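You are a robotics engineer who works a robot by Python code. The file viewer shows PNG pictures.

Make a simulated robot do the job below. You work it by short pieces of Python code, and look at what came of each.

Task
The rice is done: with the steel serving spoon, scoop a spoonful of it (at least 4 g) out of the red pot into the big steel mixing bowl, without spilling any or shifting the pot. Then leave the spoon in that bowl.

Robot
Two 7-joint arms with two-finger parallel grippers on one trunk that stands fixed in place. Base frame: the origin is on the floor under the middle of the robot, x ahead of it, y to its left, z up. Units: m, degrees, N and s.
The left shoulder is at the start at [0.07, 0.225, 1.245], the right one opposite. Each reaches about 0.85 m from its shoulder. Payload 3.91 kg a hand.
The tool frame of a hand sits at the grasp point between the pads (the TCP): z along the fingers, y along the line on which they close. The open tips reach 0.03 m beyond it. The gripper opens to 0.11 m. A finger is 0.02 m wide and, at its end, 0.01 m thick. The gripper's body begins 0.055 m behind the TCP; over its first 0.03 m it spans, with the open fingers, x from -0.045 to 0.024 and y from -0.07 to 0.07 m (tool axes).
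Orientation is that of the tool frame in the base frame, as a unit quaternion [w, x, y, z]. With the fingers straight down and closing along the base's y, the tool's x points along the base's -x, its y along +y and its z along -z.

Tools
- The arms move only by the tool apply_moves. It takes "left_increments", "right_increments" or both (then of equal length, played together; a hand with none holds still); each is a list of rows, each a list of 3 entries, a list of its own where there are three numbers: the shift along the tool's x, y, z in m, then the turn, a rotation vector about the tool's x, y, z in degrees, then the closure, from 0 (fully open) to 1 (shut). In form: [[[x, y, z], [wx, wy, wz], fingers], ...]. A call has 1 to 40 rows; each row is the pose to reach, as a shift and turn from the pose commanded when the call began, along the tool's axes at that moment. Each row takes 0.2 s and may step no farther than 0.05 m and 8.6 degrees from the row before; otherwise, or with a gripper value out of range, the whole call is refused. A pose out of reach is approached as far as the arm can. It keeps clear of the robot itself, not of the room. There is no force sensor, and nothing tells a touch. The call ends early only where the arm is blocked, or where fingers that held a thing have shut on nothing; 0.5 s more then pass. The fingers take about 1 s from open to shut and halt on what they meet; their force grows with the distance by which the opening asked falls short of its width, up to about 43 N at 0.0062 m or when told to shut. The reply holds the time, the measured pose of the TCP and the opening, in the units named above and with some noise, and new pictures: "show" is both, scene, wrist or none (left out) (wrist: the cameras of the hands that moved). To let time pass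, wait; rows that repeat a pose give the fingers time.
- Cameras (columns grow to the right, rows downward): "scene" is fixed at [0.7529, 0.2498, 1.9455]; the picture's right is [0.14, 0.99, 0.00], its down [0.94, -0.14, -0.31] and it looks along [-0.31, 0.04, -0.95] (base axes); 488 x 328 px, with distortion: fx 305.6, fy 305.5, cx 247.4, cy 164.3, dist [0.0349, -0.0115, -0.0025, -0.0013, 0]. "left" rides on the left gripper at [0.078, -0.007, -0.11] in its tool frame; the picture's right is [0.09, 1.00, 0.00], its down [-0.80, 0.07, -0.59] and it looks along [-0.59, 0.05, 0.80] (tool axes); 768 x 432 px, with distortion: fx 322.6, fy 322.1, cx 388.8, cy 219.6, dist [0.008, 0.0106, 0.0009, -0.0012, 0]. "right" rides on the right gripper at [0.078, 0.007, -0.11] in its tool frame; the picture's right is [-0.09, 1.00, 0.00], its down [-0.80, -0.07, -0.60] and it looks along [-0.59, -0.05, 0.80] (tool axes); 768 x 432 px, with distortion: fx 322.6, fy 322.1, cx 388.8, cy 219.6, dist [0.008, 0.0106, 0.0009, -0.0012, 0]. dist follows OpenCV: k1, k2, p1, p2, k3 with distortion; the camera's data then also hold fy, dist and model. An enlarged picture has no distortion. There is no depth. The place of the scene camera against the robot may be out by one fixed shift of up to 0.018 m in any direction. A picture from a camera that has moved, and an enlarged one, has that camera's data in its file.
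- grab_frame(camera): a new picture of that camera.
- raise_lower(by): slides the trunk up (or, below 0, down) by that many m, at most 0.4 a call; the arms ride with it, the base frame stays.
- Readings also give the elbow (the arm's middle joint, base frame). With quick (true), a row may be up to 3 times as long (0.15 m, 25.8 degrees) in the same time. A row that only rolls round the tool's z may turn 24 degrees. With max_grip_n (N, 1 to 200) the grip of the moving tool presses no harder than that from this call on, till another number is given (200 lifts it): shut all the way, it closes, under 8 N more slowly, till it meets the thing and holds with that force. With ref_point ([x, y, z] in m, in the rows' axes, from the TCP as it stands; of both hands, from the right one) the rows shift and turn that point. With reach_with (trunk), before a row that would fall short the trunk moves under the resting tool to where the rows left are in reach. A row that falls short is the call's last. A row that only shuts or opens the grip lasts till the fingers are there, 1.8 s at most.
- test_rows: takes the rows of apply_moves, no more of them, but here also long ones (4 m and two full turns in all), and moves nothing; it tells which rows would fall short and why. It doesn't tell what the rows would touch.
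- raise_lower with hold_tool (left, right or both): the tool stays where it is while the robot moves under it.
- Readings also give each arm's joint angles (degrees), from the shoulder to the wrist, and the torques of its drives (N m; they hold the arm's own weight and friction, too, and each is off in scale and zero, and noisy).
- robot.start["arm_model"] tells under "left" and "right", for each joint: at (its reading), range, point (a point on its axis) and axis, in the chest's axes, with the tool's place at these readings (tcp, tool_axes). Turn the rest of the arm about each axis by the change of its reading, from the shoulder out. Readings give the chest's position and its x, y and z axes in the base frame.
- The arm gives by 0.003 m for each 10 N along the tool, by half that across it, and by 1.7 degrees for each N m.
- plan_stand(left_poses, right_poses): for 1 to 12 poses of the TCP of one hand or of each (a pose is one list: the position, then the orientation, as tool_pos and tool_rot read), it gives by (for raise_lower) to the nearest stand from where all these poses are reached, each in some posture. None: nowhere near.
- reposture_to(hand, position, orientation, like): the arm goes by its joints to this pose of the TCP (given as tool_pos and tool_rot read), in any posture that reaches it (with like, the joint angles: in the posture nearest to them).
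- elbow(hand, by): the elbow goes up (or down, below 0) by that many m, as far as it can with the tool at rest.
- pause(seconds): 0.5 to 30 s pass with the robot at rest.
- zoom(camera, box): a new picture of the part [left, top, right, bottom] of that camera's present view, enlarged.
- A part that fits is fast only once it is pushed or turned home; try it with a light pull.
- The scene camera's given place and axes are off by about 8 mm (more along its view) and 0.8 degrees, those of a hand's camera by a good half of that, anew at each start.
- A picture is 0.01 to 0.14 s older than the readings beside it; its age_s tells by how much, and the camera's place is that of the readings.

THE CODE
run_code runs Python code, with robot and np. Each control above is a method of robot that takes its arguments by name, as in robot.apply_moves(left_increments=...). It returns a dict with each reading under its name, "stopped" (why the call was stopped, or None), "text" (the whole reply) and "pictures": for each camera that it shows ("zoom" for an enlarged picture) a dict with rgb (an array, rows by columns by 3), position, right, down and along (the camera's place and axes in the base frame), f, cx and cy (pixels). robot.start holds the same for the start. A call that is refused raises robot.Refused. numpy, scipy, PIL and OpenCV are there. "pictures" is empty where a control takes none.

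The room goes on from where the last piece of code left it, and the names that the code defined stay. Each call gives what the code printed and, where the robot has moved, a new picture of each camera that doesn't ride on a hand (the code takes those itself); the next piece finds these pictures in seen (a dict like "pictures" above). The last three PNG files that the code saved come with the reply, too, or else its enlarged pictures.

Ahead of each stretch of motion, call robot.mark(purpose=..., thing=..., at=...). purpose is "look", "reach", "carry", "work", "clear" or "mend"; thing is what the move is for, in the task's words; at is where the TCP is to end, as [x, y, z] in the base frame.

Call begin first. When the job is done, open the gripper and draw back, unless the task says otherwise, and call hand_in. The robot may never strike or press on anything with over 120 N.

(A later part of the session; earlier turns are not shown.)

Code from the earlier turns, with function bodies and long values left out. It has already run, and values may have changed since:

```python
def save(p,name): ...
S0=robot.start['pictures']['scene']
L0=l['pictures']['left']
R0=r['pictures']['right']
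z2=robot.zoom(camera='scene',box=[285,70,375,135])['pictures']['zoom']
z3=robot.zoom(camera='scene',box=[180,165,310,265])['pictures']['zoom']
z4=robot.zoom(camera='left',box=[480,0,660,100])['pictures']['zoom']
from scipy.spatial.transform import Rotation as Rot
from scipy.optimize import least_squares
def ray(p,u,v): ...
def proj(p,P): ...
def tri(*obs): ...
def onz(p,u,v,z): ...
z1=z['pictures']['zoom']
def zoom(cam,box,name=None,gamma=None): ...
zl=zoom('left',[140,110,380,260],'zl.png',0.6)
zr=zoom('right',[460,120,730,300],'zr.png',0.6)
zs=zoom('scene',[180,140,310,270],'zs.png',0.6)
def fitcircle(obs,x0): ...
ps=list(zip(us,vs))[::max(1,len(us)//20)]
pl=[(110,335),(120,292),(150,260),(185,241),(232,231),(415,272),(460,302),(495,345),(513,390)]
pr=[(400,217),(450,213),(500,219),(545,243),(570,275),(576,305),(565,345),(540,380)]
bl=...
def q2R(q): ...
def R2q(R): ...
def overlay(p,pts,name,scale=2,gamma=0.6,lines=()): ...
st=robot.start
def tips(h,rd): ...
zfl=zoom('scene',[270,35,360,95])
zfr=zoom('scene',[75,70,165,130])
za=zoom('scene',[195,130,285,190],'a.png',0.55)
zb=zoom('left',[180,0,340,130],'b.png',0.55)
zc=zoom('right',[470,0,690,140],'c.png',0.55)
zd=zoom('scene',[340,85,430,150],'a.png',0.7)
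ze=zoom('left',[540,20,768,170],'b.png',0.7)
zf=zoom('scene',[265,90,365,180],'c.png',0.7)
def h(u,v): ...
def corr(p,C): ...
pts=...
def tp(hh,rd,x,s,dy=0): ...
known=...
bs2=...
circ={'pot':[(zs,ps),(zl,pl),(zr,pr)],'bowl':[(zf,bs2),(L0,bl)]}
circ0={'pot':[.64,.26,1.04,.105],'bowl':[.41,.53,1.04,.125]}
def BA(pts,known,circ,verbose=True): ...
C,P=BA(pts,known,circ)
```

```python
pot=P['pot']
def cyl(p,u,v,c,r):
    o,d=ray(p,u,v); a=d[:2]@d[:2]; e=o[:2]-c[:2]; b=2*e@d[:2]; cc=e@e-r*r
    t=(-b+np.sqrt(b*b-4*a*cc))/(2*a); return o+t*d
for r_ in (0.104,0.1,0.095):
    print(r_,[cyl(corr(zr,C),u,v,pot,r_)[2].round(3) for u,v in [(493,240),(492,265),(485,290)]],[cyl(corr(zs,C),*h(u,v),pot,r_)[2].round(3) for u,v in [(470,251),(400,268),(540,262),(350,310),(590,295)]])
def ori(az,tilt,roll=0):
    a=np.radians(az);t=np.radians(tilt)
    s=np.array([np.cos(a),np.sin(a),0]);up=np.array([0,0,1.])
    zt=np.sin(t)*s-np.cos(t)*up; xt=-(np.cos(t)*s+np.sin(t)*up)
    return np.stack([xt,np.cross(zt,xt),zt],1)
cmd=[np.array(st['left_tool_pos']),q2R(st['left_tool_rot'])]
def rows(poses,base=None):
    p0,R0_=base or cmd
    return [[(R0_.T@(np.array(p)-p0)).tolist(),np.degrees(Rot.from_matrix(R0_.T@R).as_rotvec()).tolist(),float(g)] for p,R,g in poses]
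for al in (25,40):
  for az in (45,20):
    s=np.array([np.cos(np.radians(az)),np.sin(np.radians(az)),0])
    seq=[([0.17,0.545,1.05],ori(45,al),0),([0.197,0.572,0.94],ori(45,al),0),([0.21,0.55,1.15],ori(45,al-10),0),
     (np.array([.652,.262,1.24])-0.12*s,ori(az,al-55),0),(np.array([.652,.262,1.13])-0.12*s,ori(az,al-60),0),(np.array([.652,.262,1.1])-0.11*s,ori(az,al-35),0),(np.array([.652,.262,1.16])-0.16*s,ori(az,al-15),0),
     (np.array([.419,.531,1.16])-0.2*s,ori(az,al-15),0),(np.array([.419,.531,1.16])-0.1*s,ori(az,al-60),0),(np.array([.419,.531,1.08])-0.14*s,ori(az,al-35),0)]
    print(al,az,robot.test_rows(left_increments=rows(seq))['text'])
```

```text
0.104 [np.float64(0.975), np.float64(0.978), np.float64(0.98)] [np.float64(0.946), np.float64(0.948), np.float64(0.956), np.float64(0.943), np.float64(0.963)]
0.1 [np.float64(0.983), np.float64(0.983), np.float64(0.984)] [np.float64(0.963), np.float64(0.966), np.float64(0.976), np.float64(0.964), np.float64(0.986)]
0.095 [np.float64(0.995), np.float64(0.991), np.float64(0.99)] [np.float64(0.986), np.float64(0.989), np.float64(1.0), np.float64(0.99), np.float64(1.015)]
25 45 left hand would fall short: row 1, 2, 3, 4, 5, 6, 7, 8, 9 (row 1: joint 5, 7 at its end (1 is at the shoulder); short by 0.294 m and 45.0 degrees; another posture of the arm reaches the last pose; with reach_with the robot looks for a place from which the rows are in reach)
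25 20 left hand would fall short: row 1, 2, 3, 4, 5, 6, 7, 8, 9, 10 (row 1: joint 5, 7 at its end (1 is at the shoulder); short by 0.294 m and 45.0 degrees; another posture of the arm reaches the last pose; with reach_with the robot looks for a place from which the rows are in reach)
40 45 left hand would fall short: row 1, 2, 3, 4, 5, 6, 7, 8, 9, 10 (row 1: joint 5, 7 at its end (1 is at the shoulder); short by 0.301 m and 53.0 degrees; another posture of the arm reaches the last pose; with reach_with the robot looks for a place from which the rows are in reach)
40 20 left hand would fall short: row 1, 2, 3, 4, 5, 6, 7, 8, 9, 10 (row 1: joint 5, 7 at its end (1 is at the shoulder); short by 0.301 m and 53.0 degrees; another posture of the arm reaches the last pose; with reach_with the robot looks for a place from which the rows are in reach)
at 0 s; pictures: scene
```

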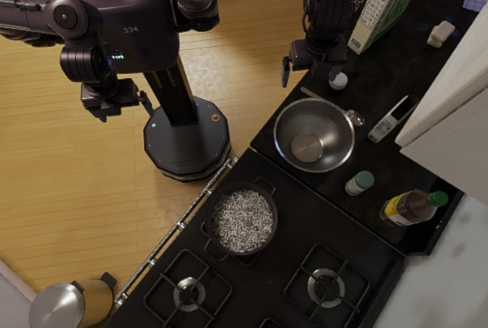

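```python
AM=st['arm_model']
CH=[np.array(st['chest position']),np.array(st['chest axes']).T]
def rotm(a,t):
    K=np.array([[0,-a[2],a[1]],[a[2],0,-a[0]],[-a[1],a[0],0]]); return np.eye(3)+np.sin(t)*K+(1-np.cos(t))*K@K
def fk(q,hand='left',dz=0,full=False):
    m=AM[hand]; R=np.eye(3); t=np.zeros(3); ps=[];ax=[]
    for i in range(7):
        a=np.array(m['axis'][i]);a=a/np.linalg.norm(a);p=np.array(m['point'][i])
        ps.append(R@p+t); ax.append(R@a)
        Ri=rotm(a,np.radians(q[i]-m['at'][i])); t=R@(p-Ri@p)+t; R=R@Ri
    o=CH[0]+[0,0,dz]
    pos=o+CH[1]@(R@np.array(m['tcp'])+t); Rt=CH[1]@R@np.array(m['tool_axes']).T
    if full: return pos,Rt,np.array([o+CH[1]@p for p in ps]),np.array([CH[1]@a for a in ax])
    return pos,Rt
print(fk(st['left_joint angles']))
def ik(p,R,q0,hand='left',dz=0,it=100,center=0.0):
    rg=np.array(AM[hand]['range']); q=np.array(q0,float)
    for k in range(it):
        pos,Rt,ps,ax=fk(q,hand,dz,True)
        e=np.concatenate([p-pos,0.3*Rot.from_matrix(R@Rt.T).as_rotvec()])
        J=np.concatenate([np.cross(ax,pos-ps).T,0.3*ax.T])
        Ji=J.T@np.linalg.inv(J@J.T+1e-4*np.eye(6))
        dq=Ji@e
        if center and k<it-8:
            u=(q-rg.mean(1))/((rg[:,1]-rg[:,0])/2)
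            dq+=(np.eye(7)-Ji@J)@(-center*u**5)
        dq*=min(1,0.3/np.abs(dq).max())
        q=np.clip(q+np.degrees(dq),rg[:,0],rg[:,1])
        if not center and np.linalg.norm(e)<1e-4: break
    return q,np.linalg.norm(e)
rng=np.random.default_rng(0)
def allik(p,R,hand='left',dz=0,n=12):
    rg=np.array(AM[hand]['range']); out=[]
    for i in range(n):
        q,e=ik(np.array(p),R,rng.uniform(rg[:,0],rg[:,1]),hand,dz,it=70,center=0.3)
        if e<2e-3 and all(np.abs(q-o).max()>15 for o in out): out.append(q)
    return out
FL=np.diag([-1.,-1,1])
np.set_printoptions(suppress=True,linewidth=160)
for nm,p,R in [('grasp40',[0.197,0.572,0.94],ori(45,40)),('grasp40F',[0.197,0.572,0.94],ori(45,40)@FL),('grasp0',[0.197,0.572,0.94],ori(45,0)),('scoop',[.57,.18,1.13],ori(45,-20)),('scoopF',[.57,.18,1.13],ori(45,-20)@FL),('start',cmd[0],cmd[1])]:
    for q in allik(p,R): print(nm,q.round(0),fk(q,full=True)[2][3].round(2))
```

```text
(array([0.36614445, 0.47047857, 1.31105678]), array([[-1.00001845e+00, -7.36666164e-04,  2.97066770e-03],
       [-7.50514433e-04,  1.00000231e+00,  1.18487503e-03],
       [-2.97110866e-03,  1.18386399e-03, -1.00002127e+00]]))
grasp40 [-42.   6.  76. 129. -68. -39.  73.] [-0.12  0.28  1.02]
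grasp40 [140.  41. 105. 130.  53. -33. 142.] [0.21 0.44 1.4 ]
grasp40 [ 27. -13.  86. 131.  49. -91. -97.] [0.21 0.18 0.98]
grasp40 [ 21. 134. -98. 132.  18. -24. 122.] [-0.    0.45  1.42]
grasp40F [131.  39. 108. 130.  58. -35. -35.] [0.24 0.43 1.38]
grasp40F [ -0. 133. -89. 132.  30. -26. -51.] [0.07 0.46 1.43]
grasp40F [ 25. -12.  84. 130.  54. -91.  80.] [0.2  0.18 0.98]
grasp40F [ -43.    7.   75.  129.  -67.  -39. -106.] [-0.13  0.28  1.02]
grasp40F [ 40. -15. 102. 132.   8. -89. 107.] [0.26 0.16 1.02]
grasp0 [150.  34. 115. 116.  15.  22. 162.] [0.2  0.41 1.45]
grasp0 [ 44. 124. -77. 113. -55.  12. 130.] [-0.03  0.48  1.36]
scoop [ 122.   12. -140.   55.  -84.   69.  162.] [0.33 0.27 1.39]
scoopF [ 127.   13. -146.   62.  -69.   72.   -6.] [0.32 0.28 1.41]
start [ 158.   -2.  112.   87.   82.   69. -165.] [0.19 0.23 1.52]
at 0 s; pictures: none, as the robot has not moved
```

```python
import time
rg=np.array(AM['left']['range'])
def marg(q): return np.minimum(q-rg[:,0],rg[:,1]-q)
def keyseq(al,az,azb):
    s=np.array([np.cos(np.radians(az)),np.sin(np.radians(az)),0]); sb=np.array([np.cos(np.radians(azb)),np.sin(np.radians(azb)),0])
    return [(np.array([0.197,0.572,0.94]),ori(45,al)),(np.array([0.22,0.53,1.15]),ori(45,al-10)),
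     (np.array([.652,.262,1.24])-0.12*s,ori(az,al-55)),(np.array([.652,.262,1.15])-0.12*s,ori(az,al-55)),(np.array([.652,.262,1.1])-0.14*s,ori(az,al-30)),(np.array([.652,.262,1.13])-0.17*s,ori(az,al-15)),
     (np.array([.419,.531,1.13])-0.2*sb,ori(azb,al-15)),(np.array([.419,.531,1.13])-0.1*sb,ori(azb,al-60)),(np.array([.419,.531,1.07])-0.13*sb,ori(azb,al-40))]
t0=time.time()
for nm,F,q0 in [('down',np.eye(3),[27,-13,86,131,49,-91,-97]),('downF',FL,[25,-12,84,130,54,-91,80]),('upF',FL,[131,39,108,130,58,-35,-35]),('up',np.eye(3),[140,41,105,130,53,-33,142])]:
  for dz in (0,0.15):
    for az in (45,0):
        q=np.array(q0,float); out=[]
        for p,R in keyseq(35,az,45):
            q,e=ik(p,R@F,q,dz=dz,it=40,center=0.3); out.append((q,e))
        print(nm,dz,az,[int(marg(q).min()) if e<2e-3 else 'X' for q,e in out],out[0][0].round(),out[2][0].round())
print(time.time()-t0)
```

```text
down 0 45 [12, 'X', 'X', 'X', 'X', 'X', 'X', 'X', 'X'] [ 14. -11.  76. 130.  50. -95. -84.] [  77.   -3.    3.   66.   11. -115.   42.]
down 0 0 [12, 'X', 'X', 'X', 'X', 'X', 'X', 'X', 'X'] [ 14. -11.  76. 130.  50. -95. -84.] [  78.    8.   -7.   69.    5. -115.  -10.]
down 0.15 45 [17, 3, 'X', 'X', 'X', 'X', 'X', 'X', 'X'] [  54.   -6.  123.  111.   17.  -71. -106.] [  53.   -6.    5.   77.    9. -115.   41.]
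down 0.15 0 [17, 3, 'X', 'X', 'X', 5, 'X', 'X', 'X'] [  54.   -6.  123.  111.   17.  -71. -106.] [  52.    6.   -2.   81.    4. -115.   -7.]
downF 0 45 [13, 'X', 'X', 'X', 'X', 'X', 'X', 'X', 'X'] [ 12. -10.  75. 129.  54. -95.  94.] [ 105.   12.  -62.   48.   51. -115.  172.]
downF 0 0 [13, 'X', 'X', 'X', 'X', 'X', 'X', 'X', 'X'] [ 12. -10.  75. 129.  54. -95.  94.] [  82.   16.  -24.   68.   19. -115.  156.]
downF 0.15 45 [21, 1, 'X', 'X', 'X', 'X', 'X', 'X', 'X'] [ 62.   3. 125. 110.  36. -68.  47.] [  76.   18.  -50.   65.   56. -115.  172.]
downF 0.15 0 [21, 1, 'X', 'X', 'X', 1, 'X', 'X', 'X'] [ 62.   3. 125. 110.  36. -68.  47.] [  55.   17.  -18.   81.   22. -115.  159.]
upF 0 45 [14, 8, 'X', 'X', 'X', 'X', 'X', 19, 11] [127.  34. 108. 129.  56. -30. -27.] [155.  13. 147.  79.  57.  90. 105.]
upF 0 0 [14, 8, 'X', 'X', 'X', 'X', 'X', 19, 11] [127.  34. 108. 129.  56. -30. -27.] [154.   5. 147.  78.  37.  96.  30.]
upF 0.15 45 [25, 7, 'X', 1, 'X', 'X', 'X', 20, 17] [143.  73. 122. 111.  30. -34. -45.] [121.  -6. 147.  56.  84.  53. 112.]
upF 0.15 0 [25, 7, 'X', 6, 'X', 'X', 'X', 20, 17] [143.  73. 122. 111.  30. -34. -45.] [125.  -7. 147.  66.  79.  67.  54.]
up 0 45 [14, 1, 'X', 'X', 'X', 'X', 'X', 'X', 'X'] [140.  38. 106. 130.  47. -27. 148.] [170.  32. 147. 114. -75.  85. 172.]
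up 0 0 [14, 1, 'X', 'X', 'X', 'X', 'X', 'X', 'X'] [140.  38. 106. 130.  47. -27. 148.] [160.  -3. 147.  86. -34.  94. 150.]
up 0.15 45 [23, 6, 'X', 'X', 'X', 'X', 'X', 'X', 'X'] [147.  73. 119. 111.  30. -33. 134.] [169.  51. 147. 123. -51.  60. 172.]
up 0.15 0 [23, 6, 'X', 'X', 'X', 'X', 'X', 'X', 'X'] [147.  73. 119. 111.  30. -33. 134.] [145.  -1. 147.  90.  10.  76. 172.]
1.6734700202941895
at 0 s; pictures: none, as the robot has not moved
```

```python
def sv(az): return np.array([np.cos(np.radians(az)),np.sin(np.radians(az)),0])
def interp(a,b,t):
    return a[0]+(b[0]-a[0])*t, a[1]@Rot.from_rotvec(t*Rot.from_matrix(a[1].T@b[1]).as_rotvec()).as_matrix()
t0=time.time()
for al in (0,15):
 for dz in (0.08,0.18):
  sols=allik([0.197,0.572,0.94],ori(45,al),dz=dz,n=25)
  print(al,dz,[q.round().tolist() for q in sols])
  for az in (90,130,170):
    q=np.array([20,0,70,110,20,-91,-97],float); out=[]
    ks=keyseq(al,az,az)
    for i,(p,R) in enumerate(ks):
        if i:
            for t in (0.25,0.5,0.75): q,e=ik(*interp(ks[i-1],ks[i],t),q,dz=dz,it=15,center=0.3)
        q,e=ik(p,R,q,dz=dz,it=30,center=0.3); out.append((q,e))
    print('   ',az,[int(marg(q).min()) if e<2e-3 else 'X' for q,e in out],out[0][0].round(),out[2][0].round(),out[6][0].round())
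print(time.time()-t0)
```

```text
0 0.08 [[158.0, 53.0, 122.0, 109.0, -5.0, 14.0, 153.0], [-4.0, 3.0, 65.0, 109.0, 13.0, -110.0, -32.0], [38.0, 114.0, -85.0, 107.0, -43.0, 7.0, 131.0], [-61.0, 53.0, 57.0, 100.0, -84.0, -18.0, 112.0], [84.0, 20.0, 111.0, 102.0, 73.0, -9.0, -167.0], [62.0, 115.0, -99.0, 105.0, -54.0, 2.0, 126.0]]
    90 [3, 'X', 'X', 'X', 1, 'X', 'X', 'X', 'X'] [  -7.    5.   61.  108.   24. -111.  -38.] [  70.  -17.   40.   61.   21. -115.   72.] [  28.    2.   25.  120.    5. -115.   64.]
    130 [3, 'X', 3, 0, 8, 5, 'X', 'X', 'X'] [  -7.    5.   61.  108.   24. -111.  -38.] [ 69. -19.  37.  64.  46. -96.  75.] [  38.    7.   22.   93.   11. -115.  100.]
    170 [3, 'X', 5, 3, 14, 'X', 5, 11, 16] [  -7.    5.   61.  108.   24. -111.  -38.] [ 60. -18.  25.  72.  34. -70. 118.] [  52.   22.   11.   63.   42. -110.  108.]
0 0.18 [[57.0, 13.0, 110.0, 86.0, 76.0, -31.0, -147.0], [3.0, -1.0, 79.0, 94.0, -37.0, -95.0, 3.0], [155.0, 76.0, 133.0, 96.0, -17.0, 7.0, 143.0], [28.0, 99.0, -89.0, 95.0, -30.0, 4.0, 133.0], [-44.0, 47.0, 39.0, 87.0, -74.0, -29.0, 98.0], [-1.0, -2.0, 70.0, 96.0, -2.0, -94.0, -24.0], [-3.0, 2.0, 59.0, 93.0, 42.0, -95.0, -57.0]]
    90 [20, 'X', 'X', 3, 9, 10, 'X', 'X', 'X'] [ -3.   2.  60.  94.  40. -95. -54.] [  61.  -16.   40.   58.   26. -115.   60.] [  13.   -2.   25.  114.   10. -115.   58.]
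    130 [20, 'X', 0, 2, 11, 'X', 1, 'X', 4] [ -3.   2.  60.  94.  40. -95. -54.] [ 66. -23.  50.  62.  48. -87.  61.] [  29.    4.   23.   89.   18. -114.   92.]
    170 [20, 'X', 2, 4, 16, 'X', 'X', 'X', 'X'] [ -3.   2.  60.  94.  40. -95. -54.] [ 51. -21.  32.  73.  18. -61. 124.] [ 95.  38. 147.  17.  -7. 110. 172.]
15 0.08 [[39.0, 120.0, -94.0, 116.0, -24.0, -8.0, 130.0], [2.0, -8.0, 72.0, 116.0, 20.0, -97.0, -47.0], [-53.0, 34.0, 61.0, 110.0, -78.0, -34.0, 99.0], [14.0, -9.0, 90.0, 116.0, -30.0, -97.0, -17.0], [148.0, 49.0, 119.0, 117.0, 16.0, -6.0, 155.0]]
    90 [16, 'X', 'X', 'X', 1, 'X', 'X', 'X', 'X'] [ -2.  -4.  65. 115.  41. -98. -60.] [  68.  -14.   26.   61.   18. -115.   77.] [  22.    9.   14.  123.    3. -115.   72.]
    130 [16, 'X', 10, 7, 13, 'X', 'X', 'X', 'X'] [ -2.  -4.  65. 115.  41. -98. -60.] [  69.  -12.   20.   57.   41. -101.   90.] [  39.   15.    9.   89.    8. -115.  107.]
    170 [16, 'X', 13, 9, 'X', 'X', 0, 8, 10] [ -2.  -4.  65. 115.  41. -98. -60.] [ 70.  -9.  14.  54.  52. -79. 114.] [  61.   26.   -3.   47.   37. -115.  114.]
15 0.18 [[17.0, -9.0, 81.0, 100.0, 47.0, -77.0, -85.0], [-4.0, -4.0, 82.0, 99.0, -55.0, -76.0, 19.0], [152.0, 74.0, 126.0, 103.0, 2.0, -11.0, 144.0], [10.0, 103.0, -83.0, 103.0, -7.0, -11.0, 136.0], [-32.0, 16.0, 58.0, 97.0, -66.0, -51.0, 65.0]]
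    90 [13, 'X', 'X', 4, 11, 10, 'X', 'X', 'X'] [ 15. -10.  81. 101.  41. -78. -79.] [  58.  -14.   25.   61.   24. -115.   67.] [   6.    7.   13.  118.    9. -115.   69.]
    130 [13, 'X', 7, 4, 15, 'X', 'X', 'X', 'X'] [ 15. -10.  81. 101.  41. -78. -79.] [ 62. -16.  28.  58.  42. -92.  81.] [  86.   27. -147.   15.   84.  107.   52.]
    170 [13, 'X', 9, 7, 'X', 'X', 14, 18, 25] [ 15. -10.  81. 101.  41. -78. -79.] [ 60. -14.  23.  58.  43. -69. 114.] [  58.   21.    4.   37.   47. -100.  104.]
4.284200191497803
at 0 s; pictures: none, as the robot has not moved
```

```python
def tcp_for(tip,az,th,al,F,L=0.228):
    s=sv(az);up=np.array([0,0,1.]);t=np.radians(th)
    ex=np.cos(t)*s-np.sin(t)*up; ez=np.sin(t)*s+np.cos(t)*up
    R=ori(az,al-th); g=np.array(tip)-L*ex-0.02*ez
    return g-0.025*R[:,2],R@F
def best(p,R,dz,seeds):
    b=None
    for q0 in seeds:
        q,e=ik7(p,R,q0,dz)
        if e<1e-3:
            m=min(marg(q)[:6].min(),88-abs(q[5]))
            if b is None or m>b[0]: b=(m,q)
    return b
def ik7(p,R,q0,dz,fix=2):
    q=np.array(q0,float); idx=[i for i in range(7) if i!=fix]
    for k in range(30):
        pos,Rt,ps,ax=fk(q,'left',dz,True)
        e=np.concatenate([p-pos,0.3*Rot.from_matrix(R@Rt.T).as_rotvec()])
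        if np.linalg.norm(e)<2e-4: break
        J=np.concatenate([np.cross(ax,pos-ps).T,0.3*ax.T])[:,idx]
        dq=J.T@np.linalg.solve(J@J.T+1e-5*np.eye(6),e); dq*=min(1,0.5/np.abs(dq).max()); q[idx]+=np.degrees(dq)
    q[6]=(q[6]+180)%360-180
    return q,np.linalg.norm(e)
pc=np.array([.652,.262,0]);bc=np.array([.419,.531,0]);U=np.array([0,0,1.])
seeds=[[140,20,j3,80,30,40,j7] for j3 in (110,125,137) for j7 in (0,150)]
t0=time.time()
for al in (0,20,35):
  for az in (135,90,45,0,-45,-90):
    s=sv(az);o=[]
    for tip,th in [(pc+1.07*U,40),(pc-0.02*s+0.985*U,60),(pc+0.07*s+0.98*U,30),(pc+0.07*s+1.085*U,8),(bc+0.04*s+1.085*U,8),(bc+0.02*s+0.95*U,55)]:
        o.append(best(*tcp_for(tip,az,th,al,FL),0.19,seeds))
    print(al,az,[int(b[0]) if b else None for b in o],[int(b[1][6]) if b else None for b in o],o[1][1].round() if o[1] else None)
print(time.time()-t0)
```

```text
0 135 [15, 11, 10, None, 18, -3] [-155, -177, -158, None, 153, 122] [  95.  -11.  125.   50.   63.  -35. -178.]
0 90 [-5, None, None, 7, 10, -28] [163, None, None, 158, 88, 114] None
0 45 [-29, None, None, -8, 15, None] [129, None, None, 92, 23, None] None
0 0 [-41, None, None, -2, 24, 10] [84, None, None, 28, -30, 17] None
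0 -45 [9, -9, 12, 10, 25, 18] [-3, -64, 9, -27, -66, -60] [ 92. -17. 137.  44. -14.  98. -65.]
0 -90 [9, 0, 12, 10, 22, 13] [-86, -96, -38, -54, -97, -88] [ 94. -23. 137.  54. -25.  56. -97.]
20 135 [None, 13, None, None, 14, 10] [None, -167, None, None, 164, 123] [  97.  -10.  125.   39.   64.   -8. -168.]
20 90 [0, -6, 10, None, -9, 10] [166, 165, 154, None, 101, 88] [ 90.   4. 137.  12.  91.   7. 165.]
20 45 [-4, None, -1, -27, 3, 10] [103, None, 92, 92, 18, 36] None
20 0 [1, None, 1, -11, 23, 22] [36, None, 32, 20, -49, -15] None
20 -45 [10, 10, 10, 15, 9, 22] [-30, -7, -21, -29, -115, -66] [105. -10. 137.  53.  55.  77.  -7.]
20 -90 [22, 5, 18, None, None, 22] [-56, -80, -39, None, None, -103] [105. -17. 137.  60.   9.  52. -80.]
35 135 [None, None, None, None, 15, 15] [None, None, None, None, 176, 136] None
35 90 [None, 0, 4, None, -23, 11] [None, 159, 155, None, 112, 88] [100.  -8. 137.  32.  84.  21. 159.]
35 45 [-16, -9, -16, -41, -2, 22] [95, 110, 89, 98, 33, 32] [107. -12. 137.  53.  94.  33. 111.]
35 0 [-7, 0, -6, -17, None, 22] [23, 54, 24, 19, None, -25] [111. -12. 137.  65.  84.  54.  54.]
35 -45 [10, 10, 11, 10, -14, 29] [-26, -19, -21, -37, -56, -57] [113. -13. 137.  69.  48.  60. -20.]
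35 -90 [None, 14, None, None, None, 32] [None, -42, None, None, None, -95] [ 97.  -8. 110.  42.  65.  39. -42.]
2.631223201751709
at 0 s; pictures: none, as the robot has not moved
```

```python
seeds2=[[j1,40,j3,70,-50,j6,0] for j1,j3,j6 in ((40,-40,-40),(60,-65,-20),(80,-90,0),(100,-115,30),(120,-135,50))]
for al in (0,20,35,50):
  for az in (180,135,90,45,0,-45):
    s=sv(az);o=[]
    for tip,th in [(pc+1.07*U,40),(pc-0.02*s+0.985*U,60),(pc+0.07*s+0.98*U,30),(pc+0.07*s+1.085*U,12),(bc+0.04*s+1.085*U,12),(bc+0.02*s+0.95*U,55)]:
        o.append(best(*tcp_for(tip,az,th,al,FL),0.19,seeds2))
    print(al,az,[int(b[0]) if b else None for b in o],[int(b[1][6]) if b else None for b in o],o[1][1].round() if o[1] else None,o[4][1].round() if o[4] else None)
```

```text
0 180 [22, 57, 21, None, 18, 46] [113, 80, 113, None, 88, 90] [ 62.  39. -65.  67. -20. -30.  80.] [  95.   51. -115.   45.  -65.   18.   89.]
0 135 [32, 57, 32, None, 18, 49] [87, 73, 79, None, 64, 58] [ 77.  40. -90.  63. -22.  17.  74.] [ 102.   61. -115.   79.  -66.   14.   64.]
0 90 [32, 24, 31, 13, 12, 12] [50, 58, 36, 34, 32, -1] [  89.   33. -115.   53.  -19.   64.   59.] [ 122.   73. -135.  107.  -68.   14.   32.]
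0 45 [12, None, 12, 12, 6, None] [-3, None, -8, 13, -20, None] None [ 26. 101. -40. 120. -78.  13. -21.]
0 0 [-44, None, None, 12, 2, -31] [-82, None, None, -43, -86, -113] None [ 46. 108. -65. 109. -82.   7. -86.]
0 -45 [-29, None, -16, 8, 4, -17] [-146, None, -154, -106, -148, -122] None [  21.   99.  -40.   80.  -80.    1. -149.]
20 180 [None, 36, None, None, None, 42] [None, 103, None, None, None, 91] [ 86.  28. -90.  46. -47. -12. 103.] None
20 135 [None, 34, None, None, 11, 32] [None, 69, None, None, 69, 52] [ 86.  28. -90.  47. -49.  15.  69.] [ 108.   38. -135.   66.  -72.   23.   70.]
20 90 [14, 32, 14, None, 10, 12] [40, 44, 31, None, 47, 7] [  97.   26. -115.   53.  -48.   51.   45.] [ 120.   60. -135.  113.  -74.    1.   48.]
20 45 [12, None, 13, 12, 7, -10] [15, None, -1, 25, -11, -49] None [ 51. 105. -65. 137. -72. -11. -12.]
20 0 [1, None, 12, 14, 17, -18] [-51, None, -44, -40, -94, -92] None [ 74. 125. -90. 120. -66.   2. -95.]
20 -45 [-17, None, 12, 15, 16, -11] [-117, None, -104, -110, -156, -129] None [  42.  104.  -65.   76.  -68.   23. -157.]
35 180 [None, None, None, None, None, 24] [None, None, None, None, None, 94] None None
35 135 [None, 12, None, None, -3, 20] [None, 95, None, None, 59, 56] [ 100.   10. -135.   35.  -37.   43.   96.] [  98.   22. -135.   43.  -88.   25.   59.]
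35 90 [12, 21, -6, None, 3, 11] [45, 39, -9, None, 60, 15] [ 100.   18. -115.   48.  -63.   42.   39.] [ 116.   46. -135.  113.  -80.   -4.   61.]
35 45 [12, 12, 13, 12, 0, -7] [23, 2, 9, 34, -9, -35] [ 112.   20. -135.   67.  -62.   58.    2.] [ 102.  108. -115.  145.  -82.  -36.  -10.]
35 0 [12, -7, 16, 23, 10, -16] [-37, -67, -44, -40, -93, -87] [ 109.   21. -135.   61.  -92.   47.  -67.] [ 42. 136. -90. 126. -19.  10. -93.]
35 -45 [3, -11, 16, 29, 35, -8] [-109, -119, -109, -113, -141, -138] [ 105.   20. -135.   48.  -95.   27. -120.] [  17.  112.  -65.   76.  -32.   50. -142.]
50 180 [None, None, None, None, None, 12] [None, None, None, None, None, 95] None None
50 135 [None, None, None, None, None, 12] [None, None, None, None, None, 64] None None
50 90 [None, 12, None, None, -4, 8] [None, 51, None, None, 72, 25] [ 108.    6. -135.   49.  -57.   47.   52.] [ 110.   32. -135.  109.  -89.   -6.   72.]
50 45 [12, 12, 12, 12, -5, 1] [31, 13, 28, 45, -21, -25] [ 119.   22. -135.   81.  -58.   41.   13.] [ 113.  118. -135.  149.  -72.  -63.  -22.]
50 0 [12, 11, 26, 18, 15, 16] [-31, -44, -43, -63, -83, -81] [ 121.   34. -135.   88.  -72.   33.  -45.] [-11. 131. -90. 123.  49.   6. -84.]
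50 -45 [12, 4, 31, 41, 28, 0] [-109, -108, -111, -119, -166, -145] [ 115.   36. -135.   70.  -80.   26. -108.] [  57.  102.  -90.   60.  -56.   59. -166.]
at 0 s; pictures: none, as the robot has not moved
```

```python
I3=np.eye(3)
seeds3=[[90,0,j3,60,60,-20,0] for j3 in (70,85,100,115,130)]
for dz in (0.08,0.19):
 for al in (-10,0,10):
  g=best(np.array([0.205,0.582,0.938]),ori(45,al),dz,[[70,15,j3,90,70,-20,-150] for j3 in (70,80,90,100,110)])
  print('grasp',dz,al,g[0].round(),g[1].round())
  for az in (115,135,155,175):
    s=sv(az);o=[]
    for tip,th in [(pc+1.07*U,40),(pc-0.02*s+0.985*U,60),(pc+0.07*s+0.98*U,30),(pc+0.08*s+1.075*U,15),(bc+0.04*s+1.075*U,15),(bc+0.02*s+0.95*U,55),(bc+0.06*s+0.93*U,35)]:
        o.append(best(*tcp_for(tip,az,th,al,I3,L=0.22),dz,seeds3))
    print('  ',az,[int(b[0]) if b else None for b in o],*[o[i][1].round() if o[i] else None for i in (1,3,5)])
```

```text
grasp 0.08 -10 8.0 [  83.   23.  110.   91.   76.    3. -159.]
   115 [1, -4, 6, -4, 12, -29, -7] [ 99.  -1. 130.  39.  88. -31. -15.] [ 95.  -2.  70.  -3.  80. -42.  35.] [107.  37. 130.  62. 113.   7. -55.]
   135 [14, 12, 12, None, 16, -14, 1] [106. -10. 130.  59.  71. -38.  -5.] None [117.  35. 130.  77.  98.   2. -55.]
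   155 [10, 2, 8, None, 17, 0, 12] [109. -20. 130.  72.  47. -41.  16.] None [126.  33. 130.  90.  84.  -8. -52.]
   175 [8, -5, 5, None, 17, 14, 17] [109. -28. 130.  78.  21. -35.  41.] None [130.  29. 130.  99.  70. -22. -44.]
grasp 0.08 0 10.0 [  83.   20.  110.   99.   74.   -9. -164.]
   115 [2, -1, 6, None, 17, -16, 4] [103.  -3. 130.  41.  86. -21. -11.] None [120.  33. 130.  73. 100.  21. -57.]
   135 [13, 11, 15, None, 17, -1, 10] [109. -11. 130.  57.  70. -25.  -1.] None [128.  32. 130.  84.  86.  13. -55.]
   155 [17, 4, 13, None, 17, 12, 17] [112. -19. 130.  67.  50. -27.  16.] None [133.  30. 130.  93.  72.   2. -49.]
   175 [18, -2, 12, None, 17, 17, 17] [112. -25. 130.  73.  31. -22.  36.] None [136.  25. 130. 100.  59. -12. -37.]
grasp 0.08 10 10.0 [  80.   17.  110.  106.   74.  -23. -167.]
   115 [None, 0, None, None, 11, -2, 14] [106.  -4. 130.  39.  84. -10.  -6.] None [129.  28. 130.  82.  87.  30. -62.]
   135 [None, 12, None, None, 17, 8, 17] [110. -11. 130.  52.  69. -12.   5.] None [133.  27. 130.  88.  75.  20. -54.]
   155 [None, 6, None, None, 17, 17, 17] [113. -16. 130.  60.  54. -12.  19.] None [136.  24. 130.  94.  64.   9. -44.]
   175 [None, 2, None, None, 15, 17, 17] [113. -21. 130.  65.  39.  -7.  35.] None [137.  20. 130.  98.  52.  -2. -30.]
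grasp 0.19 -10 4.0 [  56.   20.  110.   71.   80.  -20. -140.]
   115 [8, 8, 15, 5, 11, -31, -10] [ 76.  -9.  85.  34.  71. -80.   9.] [ 83.  -6.  70.   7.  71. -42.  33.] [ 78.  37. 130.  39. 116. -18. -59.]
   135 [13, 15, 16, None, 16, -22, -2] [ 92.  -8. 130.  50.  63. -44.  -5.] None [ 86.  33. 130.  58. 107. -25. -57.]
   155 [10, 4, 11, None, 17, -12, 8] [ 95. -18. 130.  64.  36. -47.  21.] None [ 92.  29. 130.  73.  96. -35. -50.]
   175 [8, -2, 8, None, 19, 3, 19] [ 94. -26. 130.  70.   8. -39.  48.] None [ 97.  23. 130.  85.  81. -48. -36.]
grasp 0.19 0 9.0 [  56.   15.  110.   82.   75.  -31. -143.]
   115 [8, 7, 13, None, 17, -21, 0] [ 80. -10.  85.  33.  77. -68.   7.] None [ 92.  32. 130.  58. 105.  -1. -61.]
   135 [17, 13, 17, None, 17, -11, 7] [ 96.  -9. 130.  51.  63. -32.  -2.] None [ 98.  29. 130.  70.  96. -11. -55.]
   155 [16, 5, 17, None, 17, 0, 16] [ 98. -17. 130.  62.  42. -34.  18.] None [102.  26. 130.  80.  84. -22. -46.]
   175 [15, 0, 16, None, 17, 14, 20] [ 98. -24. 130.  68.  21. -28.  41.] None [106.  21. 130.  89.  70. -34. -30.]
grasp 0.19 10 16.0 [  53.    9.  110.   89.   68.  -44. -140.]
   115 [None, 7, None, None, 11, -9, 10] [ 78. -14.  70.  35.  76. -70.  16.] None [103.  27. 130.  71.  93.  10. -64.]
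   135 [None, 12, None, None, 17, 0, 15] [ 98. -10. 130.  48.  62. -19.   2.] None [107.  25. 130.  78.  84.  -1. -54.]
   155 [None, 7, None, None, 17, 9, 17] [100. -16. 130.  57.  46. -19.  19.] None [110.  22. 130.  84.  74. -11. -41.]
   175 [None, 2, None, None, 17, 17, 20] [101. -20. 130.  61.  31. -14.  37.] None [112.  18. 130.  90.  61. -21. -24.]
at 0 s; pictures: none, as the robot has not moved
```

```python
def best7(p,R,dz,seeds):
    b=None
    for q0 in seeds:
        q,e=ik7(p,R,q0,dz)
        if e<1e-3:
            m=min(marg(q).min(),88-abs(q[5]))
            if b is None or m>b[0]: b=(m,q)
    return b
sg=[[70,15,j3,90,70,-20,-150] for j3 in (80,90,100,110,120,130)]
for dz in (0,0.1,0.19):
  for al in (0,10):
    print('dz',dz,'al',al)
    for p,az,th in [([0.205,0.582,0.938],45,0),([0.205,0.582,1.04],45,0),([0.22,0.56,1.16],45,0),([0.27,0.53,1.13],60,10),([0.45,0.38,1.17],90,20),([0.6,0.27,1.2],115,30)]:
        b=best7(np.array(p),ori(az,al-th),dz,sg); print('   ',p,az,(int(b[0]),b[1].round()) if b else None)
print(tri((corr(zd,C),*h(597,580)),(corr(zd,C),*h(597,580))) if 0 else [onz(corr(zd,C),*h(597,580),zz).round(3) for zz in (1.35,1.4,1.45,1.5)])
```

```text
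dz 0 al 0
    [0.205, 0.582, 0.938] 45 (1, array([  95.,   19.,  100.,  106.,   78.,    1., -170.]))
    [0.205, 0.582, 1.04] 45 (7, array([163.,  22., 110., 117.,  11.,  37., 161.]))
    [0.22, 0.56, 1.16] 45 (2, array([ 131.,    5.,   80.,  111.,   78.,   39., -169.]))
    [0.27, 0.53, 1.13] 60 (20, array([ 141.,    6.,  100.,  107.,   63.,   52., -146.]))
    [0.45, 0.38, 1.17] 90 (7, array([147.,   4., 130.,  93.,  76.,  54., -72.]))
    [0.6, 0.27, 1.2] 115 (-8, array([131.,  -3., 130.,  64.,  92.,  24., -18.]))
dz 0 al 10
    [0.205, 0.582, 0.938] 45 (0, array([127.,  26., 110., 117.,  44.,   4., 172.]))
    [0.205, 0.582, 1.04] 45 (4, array([146.,  16., 100., 122.,  39.,  21., 168.]))
    [0.22, 0.56, 1.16] 45 (2, array([164.,  -1., 100., 123.,  30.,  43., 169.]))
    [0.27, 0.53, 1.13] 60 (17, array([ 144.,   -1.,  100.,  116.,   54.,   43., -155.]))
    [0.45, 0.38, 1.17] 90 (17, array([149.,  -5., 130.,  98.,  65.,  53., -79.]))
    [0.6, 0.27, 1.2] 115 (-7, array([130.,  -5., 130.,  60.,  91.,  32., -13.]))
dz 0.1 al 0
    [0.205, 0.582, 0.938] 45 (8, array([  77.,   19.,  110.,   96.,   76.,  -14., -160.]))
    [0.205, 0.582, 1.04] 45 (1, array([  95.,   19.,  100.,  106.,   77.,    2., -170.]))
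    [0.22, 0.56, 1.16] 45 (5, array([159.,  15., 110., 120.,  19.,  38., 167.]))
    [0.27, 0.53, 1.13] 60 (18, array([ 134.,   12.,  110.,  110.,   51.,   40., -154.]))
    [0.45, 0.38, 1.17] 90 (14, array([135.,   2., 130.,  97.,  69.,  41., -83.]))
    [0.6, 0.27, 1.2] 115 (0, array([122.,  -6., 130.,  72.,  84.,  16., -29.]))
dz 0.1 al 10
    [0.205, 0.582, 0.938] 45 (8, array([  73.,   15.,  110.,  103.,   75.,  -29., -163.]))
    [0.205, 0.582, 1.04] 45 (0, array([128.,  26., 110., 117.,  43.,   5., 171.]))
    [0.22, 0.56, 1.16] 45 (1, array([169.,  14., 110., 126.,  11.,  27., 161.]))
    [0.27, 0.53, 1.13] 60 (18, array([ 120.,    3.,  100.,  116.,   66.,   22., -152.]))
    [0.45, 0.38, 1.17] 90 (16, array([137.,  -6., 130., 103.,  60.,  38., -87.]))
    [0.6, 0.27, 1.2] 115 (3, array([123., -10., 130.,  71.,  81.,  24., -26.]))
dz 0.19 al 0
    [0.205, 0.582, 0.938] 45 (17, array([  66.,   20.,  120.,   84.,   66.,  -20., -150.]))
    [0.205, 0.582, 1.04] 45 (9, array([  80.,   20.,  110.,   98.,   75.,  -11., -163.]))
    [0.22, 0.56, 1.16] 45 (0, array([ 107.,   14.,  100.,  113.,   71.,   10., -172.]))
    [0.27, 0.53, 1.13] 60 (16, array([ 125.,   20.,  120.,  107.,   45.,   29., -156.]))
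    [0.45, 0.38, 1.17] 90 (14, array([121.,   2., 130.,  95.,  69.,  28., -87.]))
    [0.6, 0.27, 1.2] 115 (4, array([112.,  -7., 130.,  72.,  80.,   8., -35.]))
dz 0.19 al 10
    [0.205, 0.582, 0.938] 45 (21, array([  64.,   15.,  120.,   91.,   62.,  -34., -150.]))
    [0.205, 0.582, 1.04] 45 (6, array([  77.,   17.,  110.,  104.,   75.,  -26., -165.]))
    [0.22, 0.56, 1.16] 45 (1, array([137.,  20., 110., 123.,  37.,   9., 171.]))
    [0.27, 0.53, 1.13] 60 (21, array([ 109.,    8.,  110.,  113.,   62.,    9., -150.]))
    [0.45, 0.38, 1.17] 90 (16, array([122.,  -6., 130., 101.,  60.,  25., -88.]))
    [0.6, 0.27, 1.2] 115 (9, array([113., -11., 130.,  73.,  75.,  15., -31.]))
[array([0.586, 0.603, 1.35 ]), array([0.601, 0.575, 1.4  ]), array([0.617, 0.547, 1.45 ]), array([0.633, 0.518, 1.5  ])]
at 0 s; pictures: none, as the robot has not moved
```

```python
robot.mark(purpose='reach',thing='steel serving spoon',at=[0.205,0.582,0.938])
rd=robot.raise_lower(by=0.18,hold_tool='left'); print(rd['text'])
cmd=[np.array(rd['left_tool_pos']),q2R(rd['left_tool_rot'])]
rd1=rd
for al in (0,10):
  for mid in (45,60):
    seq=[([0.27,0.53,1.17],ori(mid,al/2),0),([0.205,0.575,1.04],ori(45,al),0),([0.205,0.582,0.938],ori(45,al),0)]
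    print(al,mid,robot.test_rows(left_increments=rows(seq))['text'])
R1=robot.grab_frame(camera='right')['pictures']['right']; R1['cam']='r'; overlay(R1,[],'a.png')
```

```text
clock: 1.2
left_tool_pos: [0.3702, 0.4733, 1.3084]
left_tool_rot: [-0.002, 0.0, 1.0, -0.001]
left_opening: 0.1099
left_joint angles: [150.1, -7.7, 104.0, 94.3, 82.1, 58.8, -173.0]
left_joint torques: [10.86, -3.98, -4.28, -7.03, 0.16, 0.1, 0.09]
left_elbow: [0.2255, 0.2045, 1.5468]
left hand out of reach, approached as far as the arm can: row 1
right_tool_pos: [0.3755, 0.0075, 1.2947]
right_tool_rot: [-0.001, 0.0, 1.0, 0.0]
right_opening: 0.1102
right_joint angles: [146.5, 11.0, -102.3, 97.0, -83.7, 54.7, 172.8]
right_joint torques: [12.43, 4.42, 4.42, -5.85, -0.04, 0.11, 0.08]
right_elbow: [0.2368, -0.2632, 1.5355]
trunk travel left (down, up): [-0.781, 0.159]
chest position: [0.0052, 0.0013, 1.2848]
chest axes: [[1.0, 0.0, -0.0036], [0.0, 1.0, -0.0013], [0.0036, 0.0013, 1.0]]
0 45 every row is in reach
0 60 every row is in reach
10 45 left hand would fall short: row 2, 3 (row 2: joint 5, 7 at its end (1 is at the shoulder); short by 0.067 m and 2.0 degrees; another posture of the arm reaches the last pose; with reach_with the robot looks for a place from which the rows are in reach)
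10 60 left hand would fall short: row 2, 3 (row 2: joint 5, 7 at its end (1 is at the shoulder); short by 0.029 m and 3.0 degrees; another posture of the arm reaches the last pose; with reach_with the robot looks for a place from which the rows are in reach)
at 1 s; pictures: scene, a.png
```

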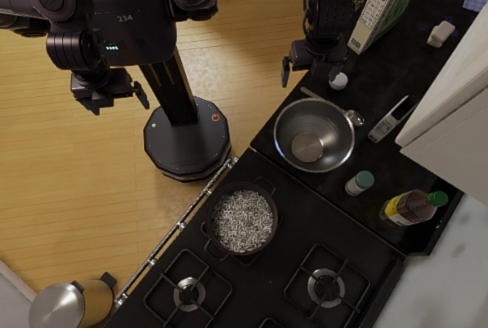

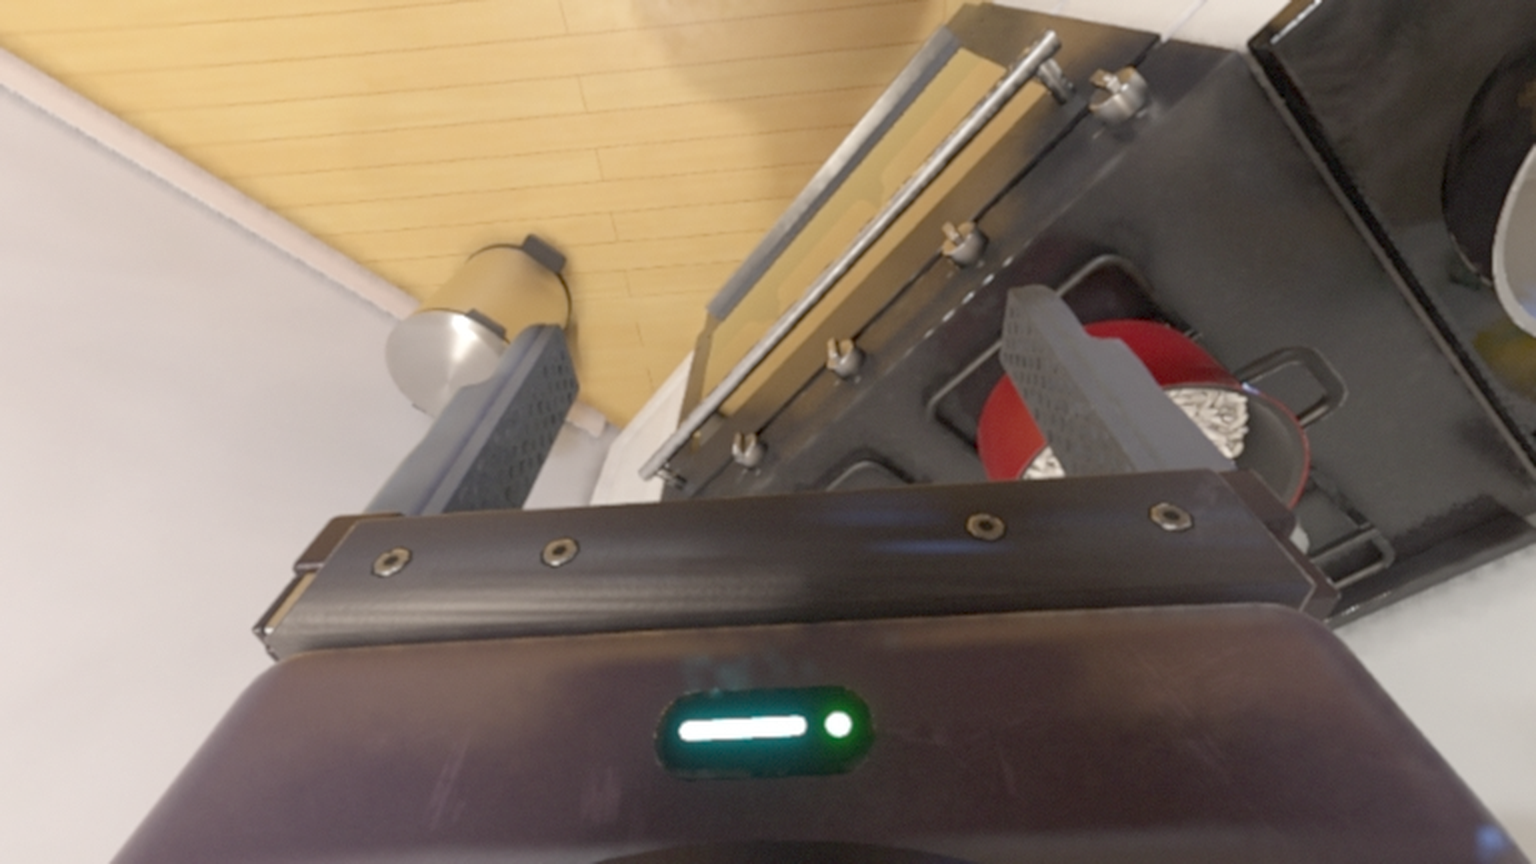

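```python
for az,azb in ((135,135),(135,155),(145,160),(125,150)):
    s=sv(az);sb=sv(azb)
    seq=[([0.27,0.53,1.17],ori(45,0),0),([0.205,0.575,1.04],ori(45,0),0),([0.200,0.578,0.938],ori(45,0),0),([0.215,0.57,1.05],ori(47,0),0),([0.27,0.53,1.13],ori(60,-5),0),([0.45,0.38,1.17],ori(100,-18),0),([0.6,0.27,1.2],ori(125,-30),0)]
    for tip,a,th in [(pc+1.07*U,az,40),(pc-0.02*s+0.985*U,az,55),(pc+0.03*s+0.955*U,az,48),(pc+0.07*s+0.98*U,az,30),(pc+0.08*s+1.075*U,az,18),(bc+0.04*sb+1.075*U,az,15),(bc+0.02*sb+0.95*U,azb,50),(bc+0.06*sb+0.93*U,azb,40)]:
        seq.append((*tcp_for(tip,a,th,0,I3,L=0.225),0))
    print(az,azb,robot.test_rows(left_increments=rows(seq))['text'])
```

```text
135 135 left hand would fall short: row 12 (row 12: joint 3 at its end (1 is at the shoulder); short by 0.027 m and 6.0 degrees; another posture of the arm reaches the last pose; with reach_with the robot looks for a place from which the rows are in reach)
135 155 left hand would fall short: row 12 (row 12: joint 3 at its end (1 is at the shoulder); short by 0.027 m and 6.0 degrees; another posture of the arm reaches the last pose; with reach_with the robot looks for a place from which the rows are in reach)
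145 160 left hand would fall short: row 12, 13 (row 12: joint 3 at its end (1 is at the shoulder); short by 0.028 m and 6.0 degrees; another posture of the arm reaches the last pose; with reach_with the robot looks for a place from which the rows are in reach)
125 150 left hand would fall short: row 8, 12 (row 8: joint 3 at its end (1 is at the shoulder); short by 0.01 m and 0.0 degrees; another posture of the arm reaches the last pose; with reach_with the robot looks for a place from which the rows are in reach)
at 1 s; pictures: scene
```

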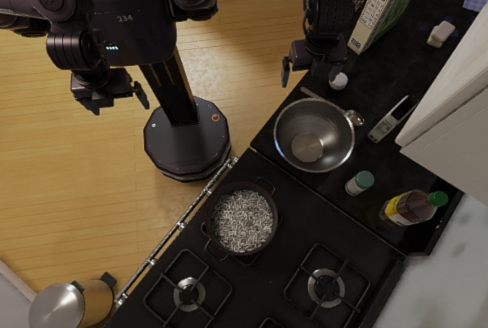

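```python
def line(a,b,n,g0,g1,ease=True):
    out=[]
    for i in range(1,n+1):
        t=i/n; t=(0.5*t+0.5*(3*t*t-2*t**3)) if ease else t
        p,R=interp(a,b,t); out.append((p,R,g0+(g1-g0)*t))
    return out
def go(poses,show='none',**kw):
    global cmd,rd
    rd=robot.apply_moves(left_increments=rows(poses),show=show,**kw)
    cmd=[np.array(poses[-1][0],float),poses[-1][1]]
    e=np.array(rd['left_tool_pos'])-cmd[0]; er=np.degrees(Rot.from_matrix(q2R(rd['left_tool_rot'])@cmd[1].T).as_rotvec())
    print('\n'.join(t for t in rd['text'].split('\n') if not t.startswith(('right','chest a'))),'\nstopped',rd['stopped'],'err',e.round(4),er.round(2))
    return rd
ps_=line(cmd,(np.array([0.235,0.555,1.15]),ori(47,0)),9,0,0.2)
t=robot.test_rows(left_increments=rows(ps_+[([0.205,0.578,1.03],ori(45,0),0),([0.208,0.585,0.936],ori(45,0),0)]))['text']; print(t)
if t.startswith('every'):
    go(ps_,show='wrist')
    L1=rd['pictures']['left'];L1['cam']='l';overlay(L1,[],'a.png',gamma=0.7)
```

```text
every row is in reach
clock: 4.2
left_tool_pos: [0.2347, 0.5551, 1.1518]
left_tool_rot: [0.002, -0.397, 0.918, 0.0]
left_opening: 0.0876
left_joint angles: [131.1, 4.5, 88.5, 115.4, 67.8, 34.8, -170.9]
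left_joint torques: [9.32, -5.89, -6.38, -4.87, 0.09, 0.0, 0.07]
left_elbow: [0.2943, 0.2687, 1.4833]
left joints allow a turn about the tool's z of: [0.0, -360.0]
trunk travel left (down, up): [-0.781, 0.159]
chest position: [0.0038, 0.0027, 1.2852] 
stopped None err [-0.0003  0.0001  0.0018] [ 0.09 -0.21 -0.23]
at 4 s; pictures: scene, a.png
```

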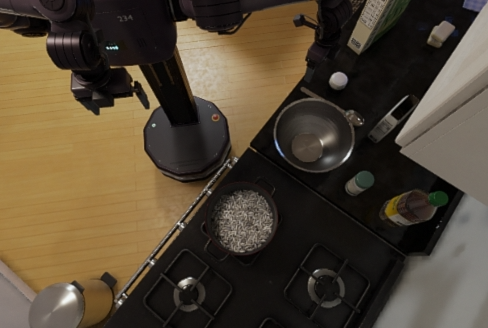

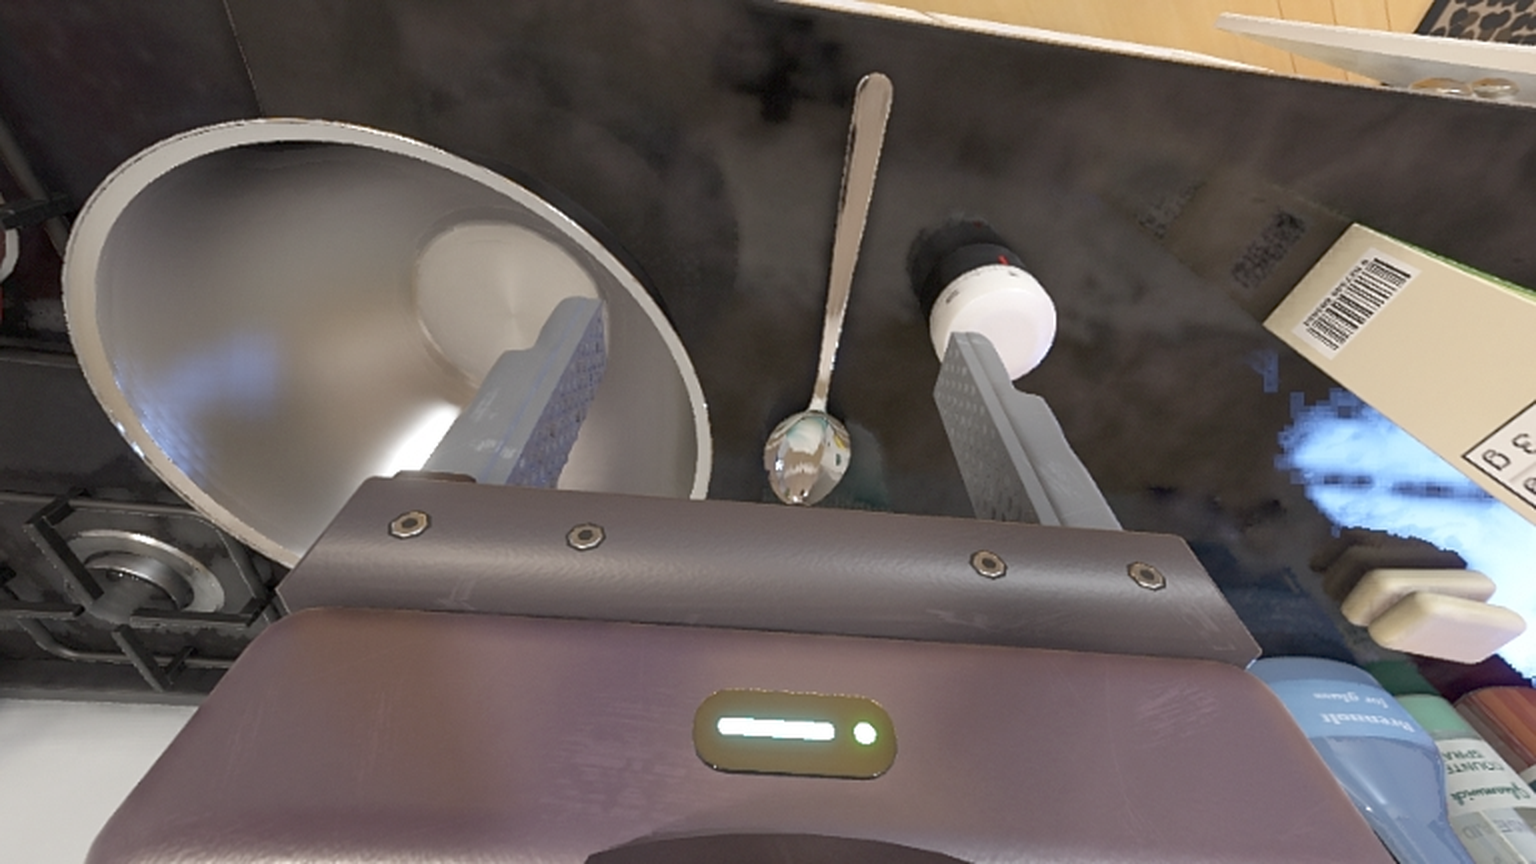

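```python
rd2=rd
zg=zoom('left',[340,20,560,150],'a.png',0.6); zg['cam']='l'
zh=zoom('left',[320,160,500,260],'b.png',0.6); zh['cam']='l'
zi=zoom('scene',[285,45,375,110],'c.png',0.6); zi['cam']='s'
overlay(corr(zi,C),tips('left',rd2),'c.png')
```

```text
at 4 s; pictures: a.png, b.png, c.png
```

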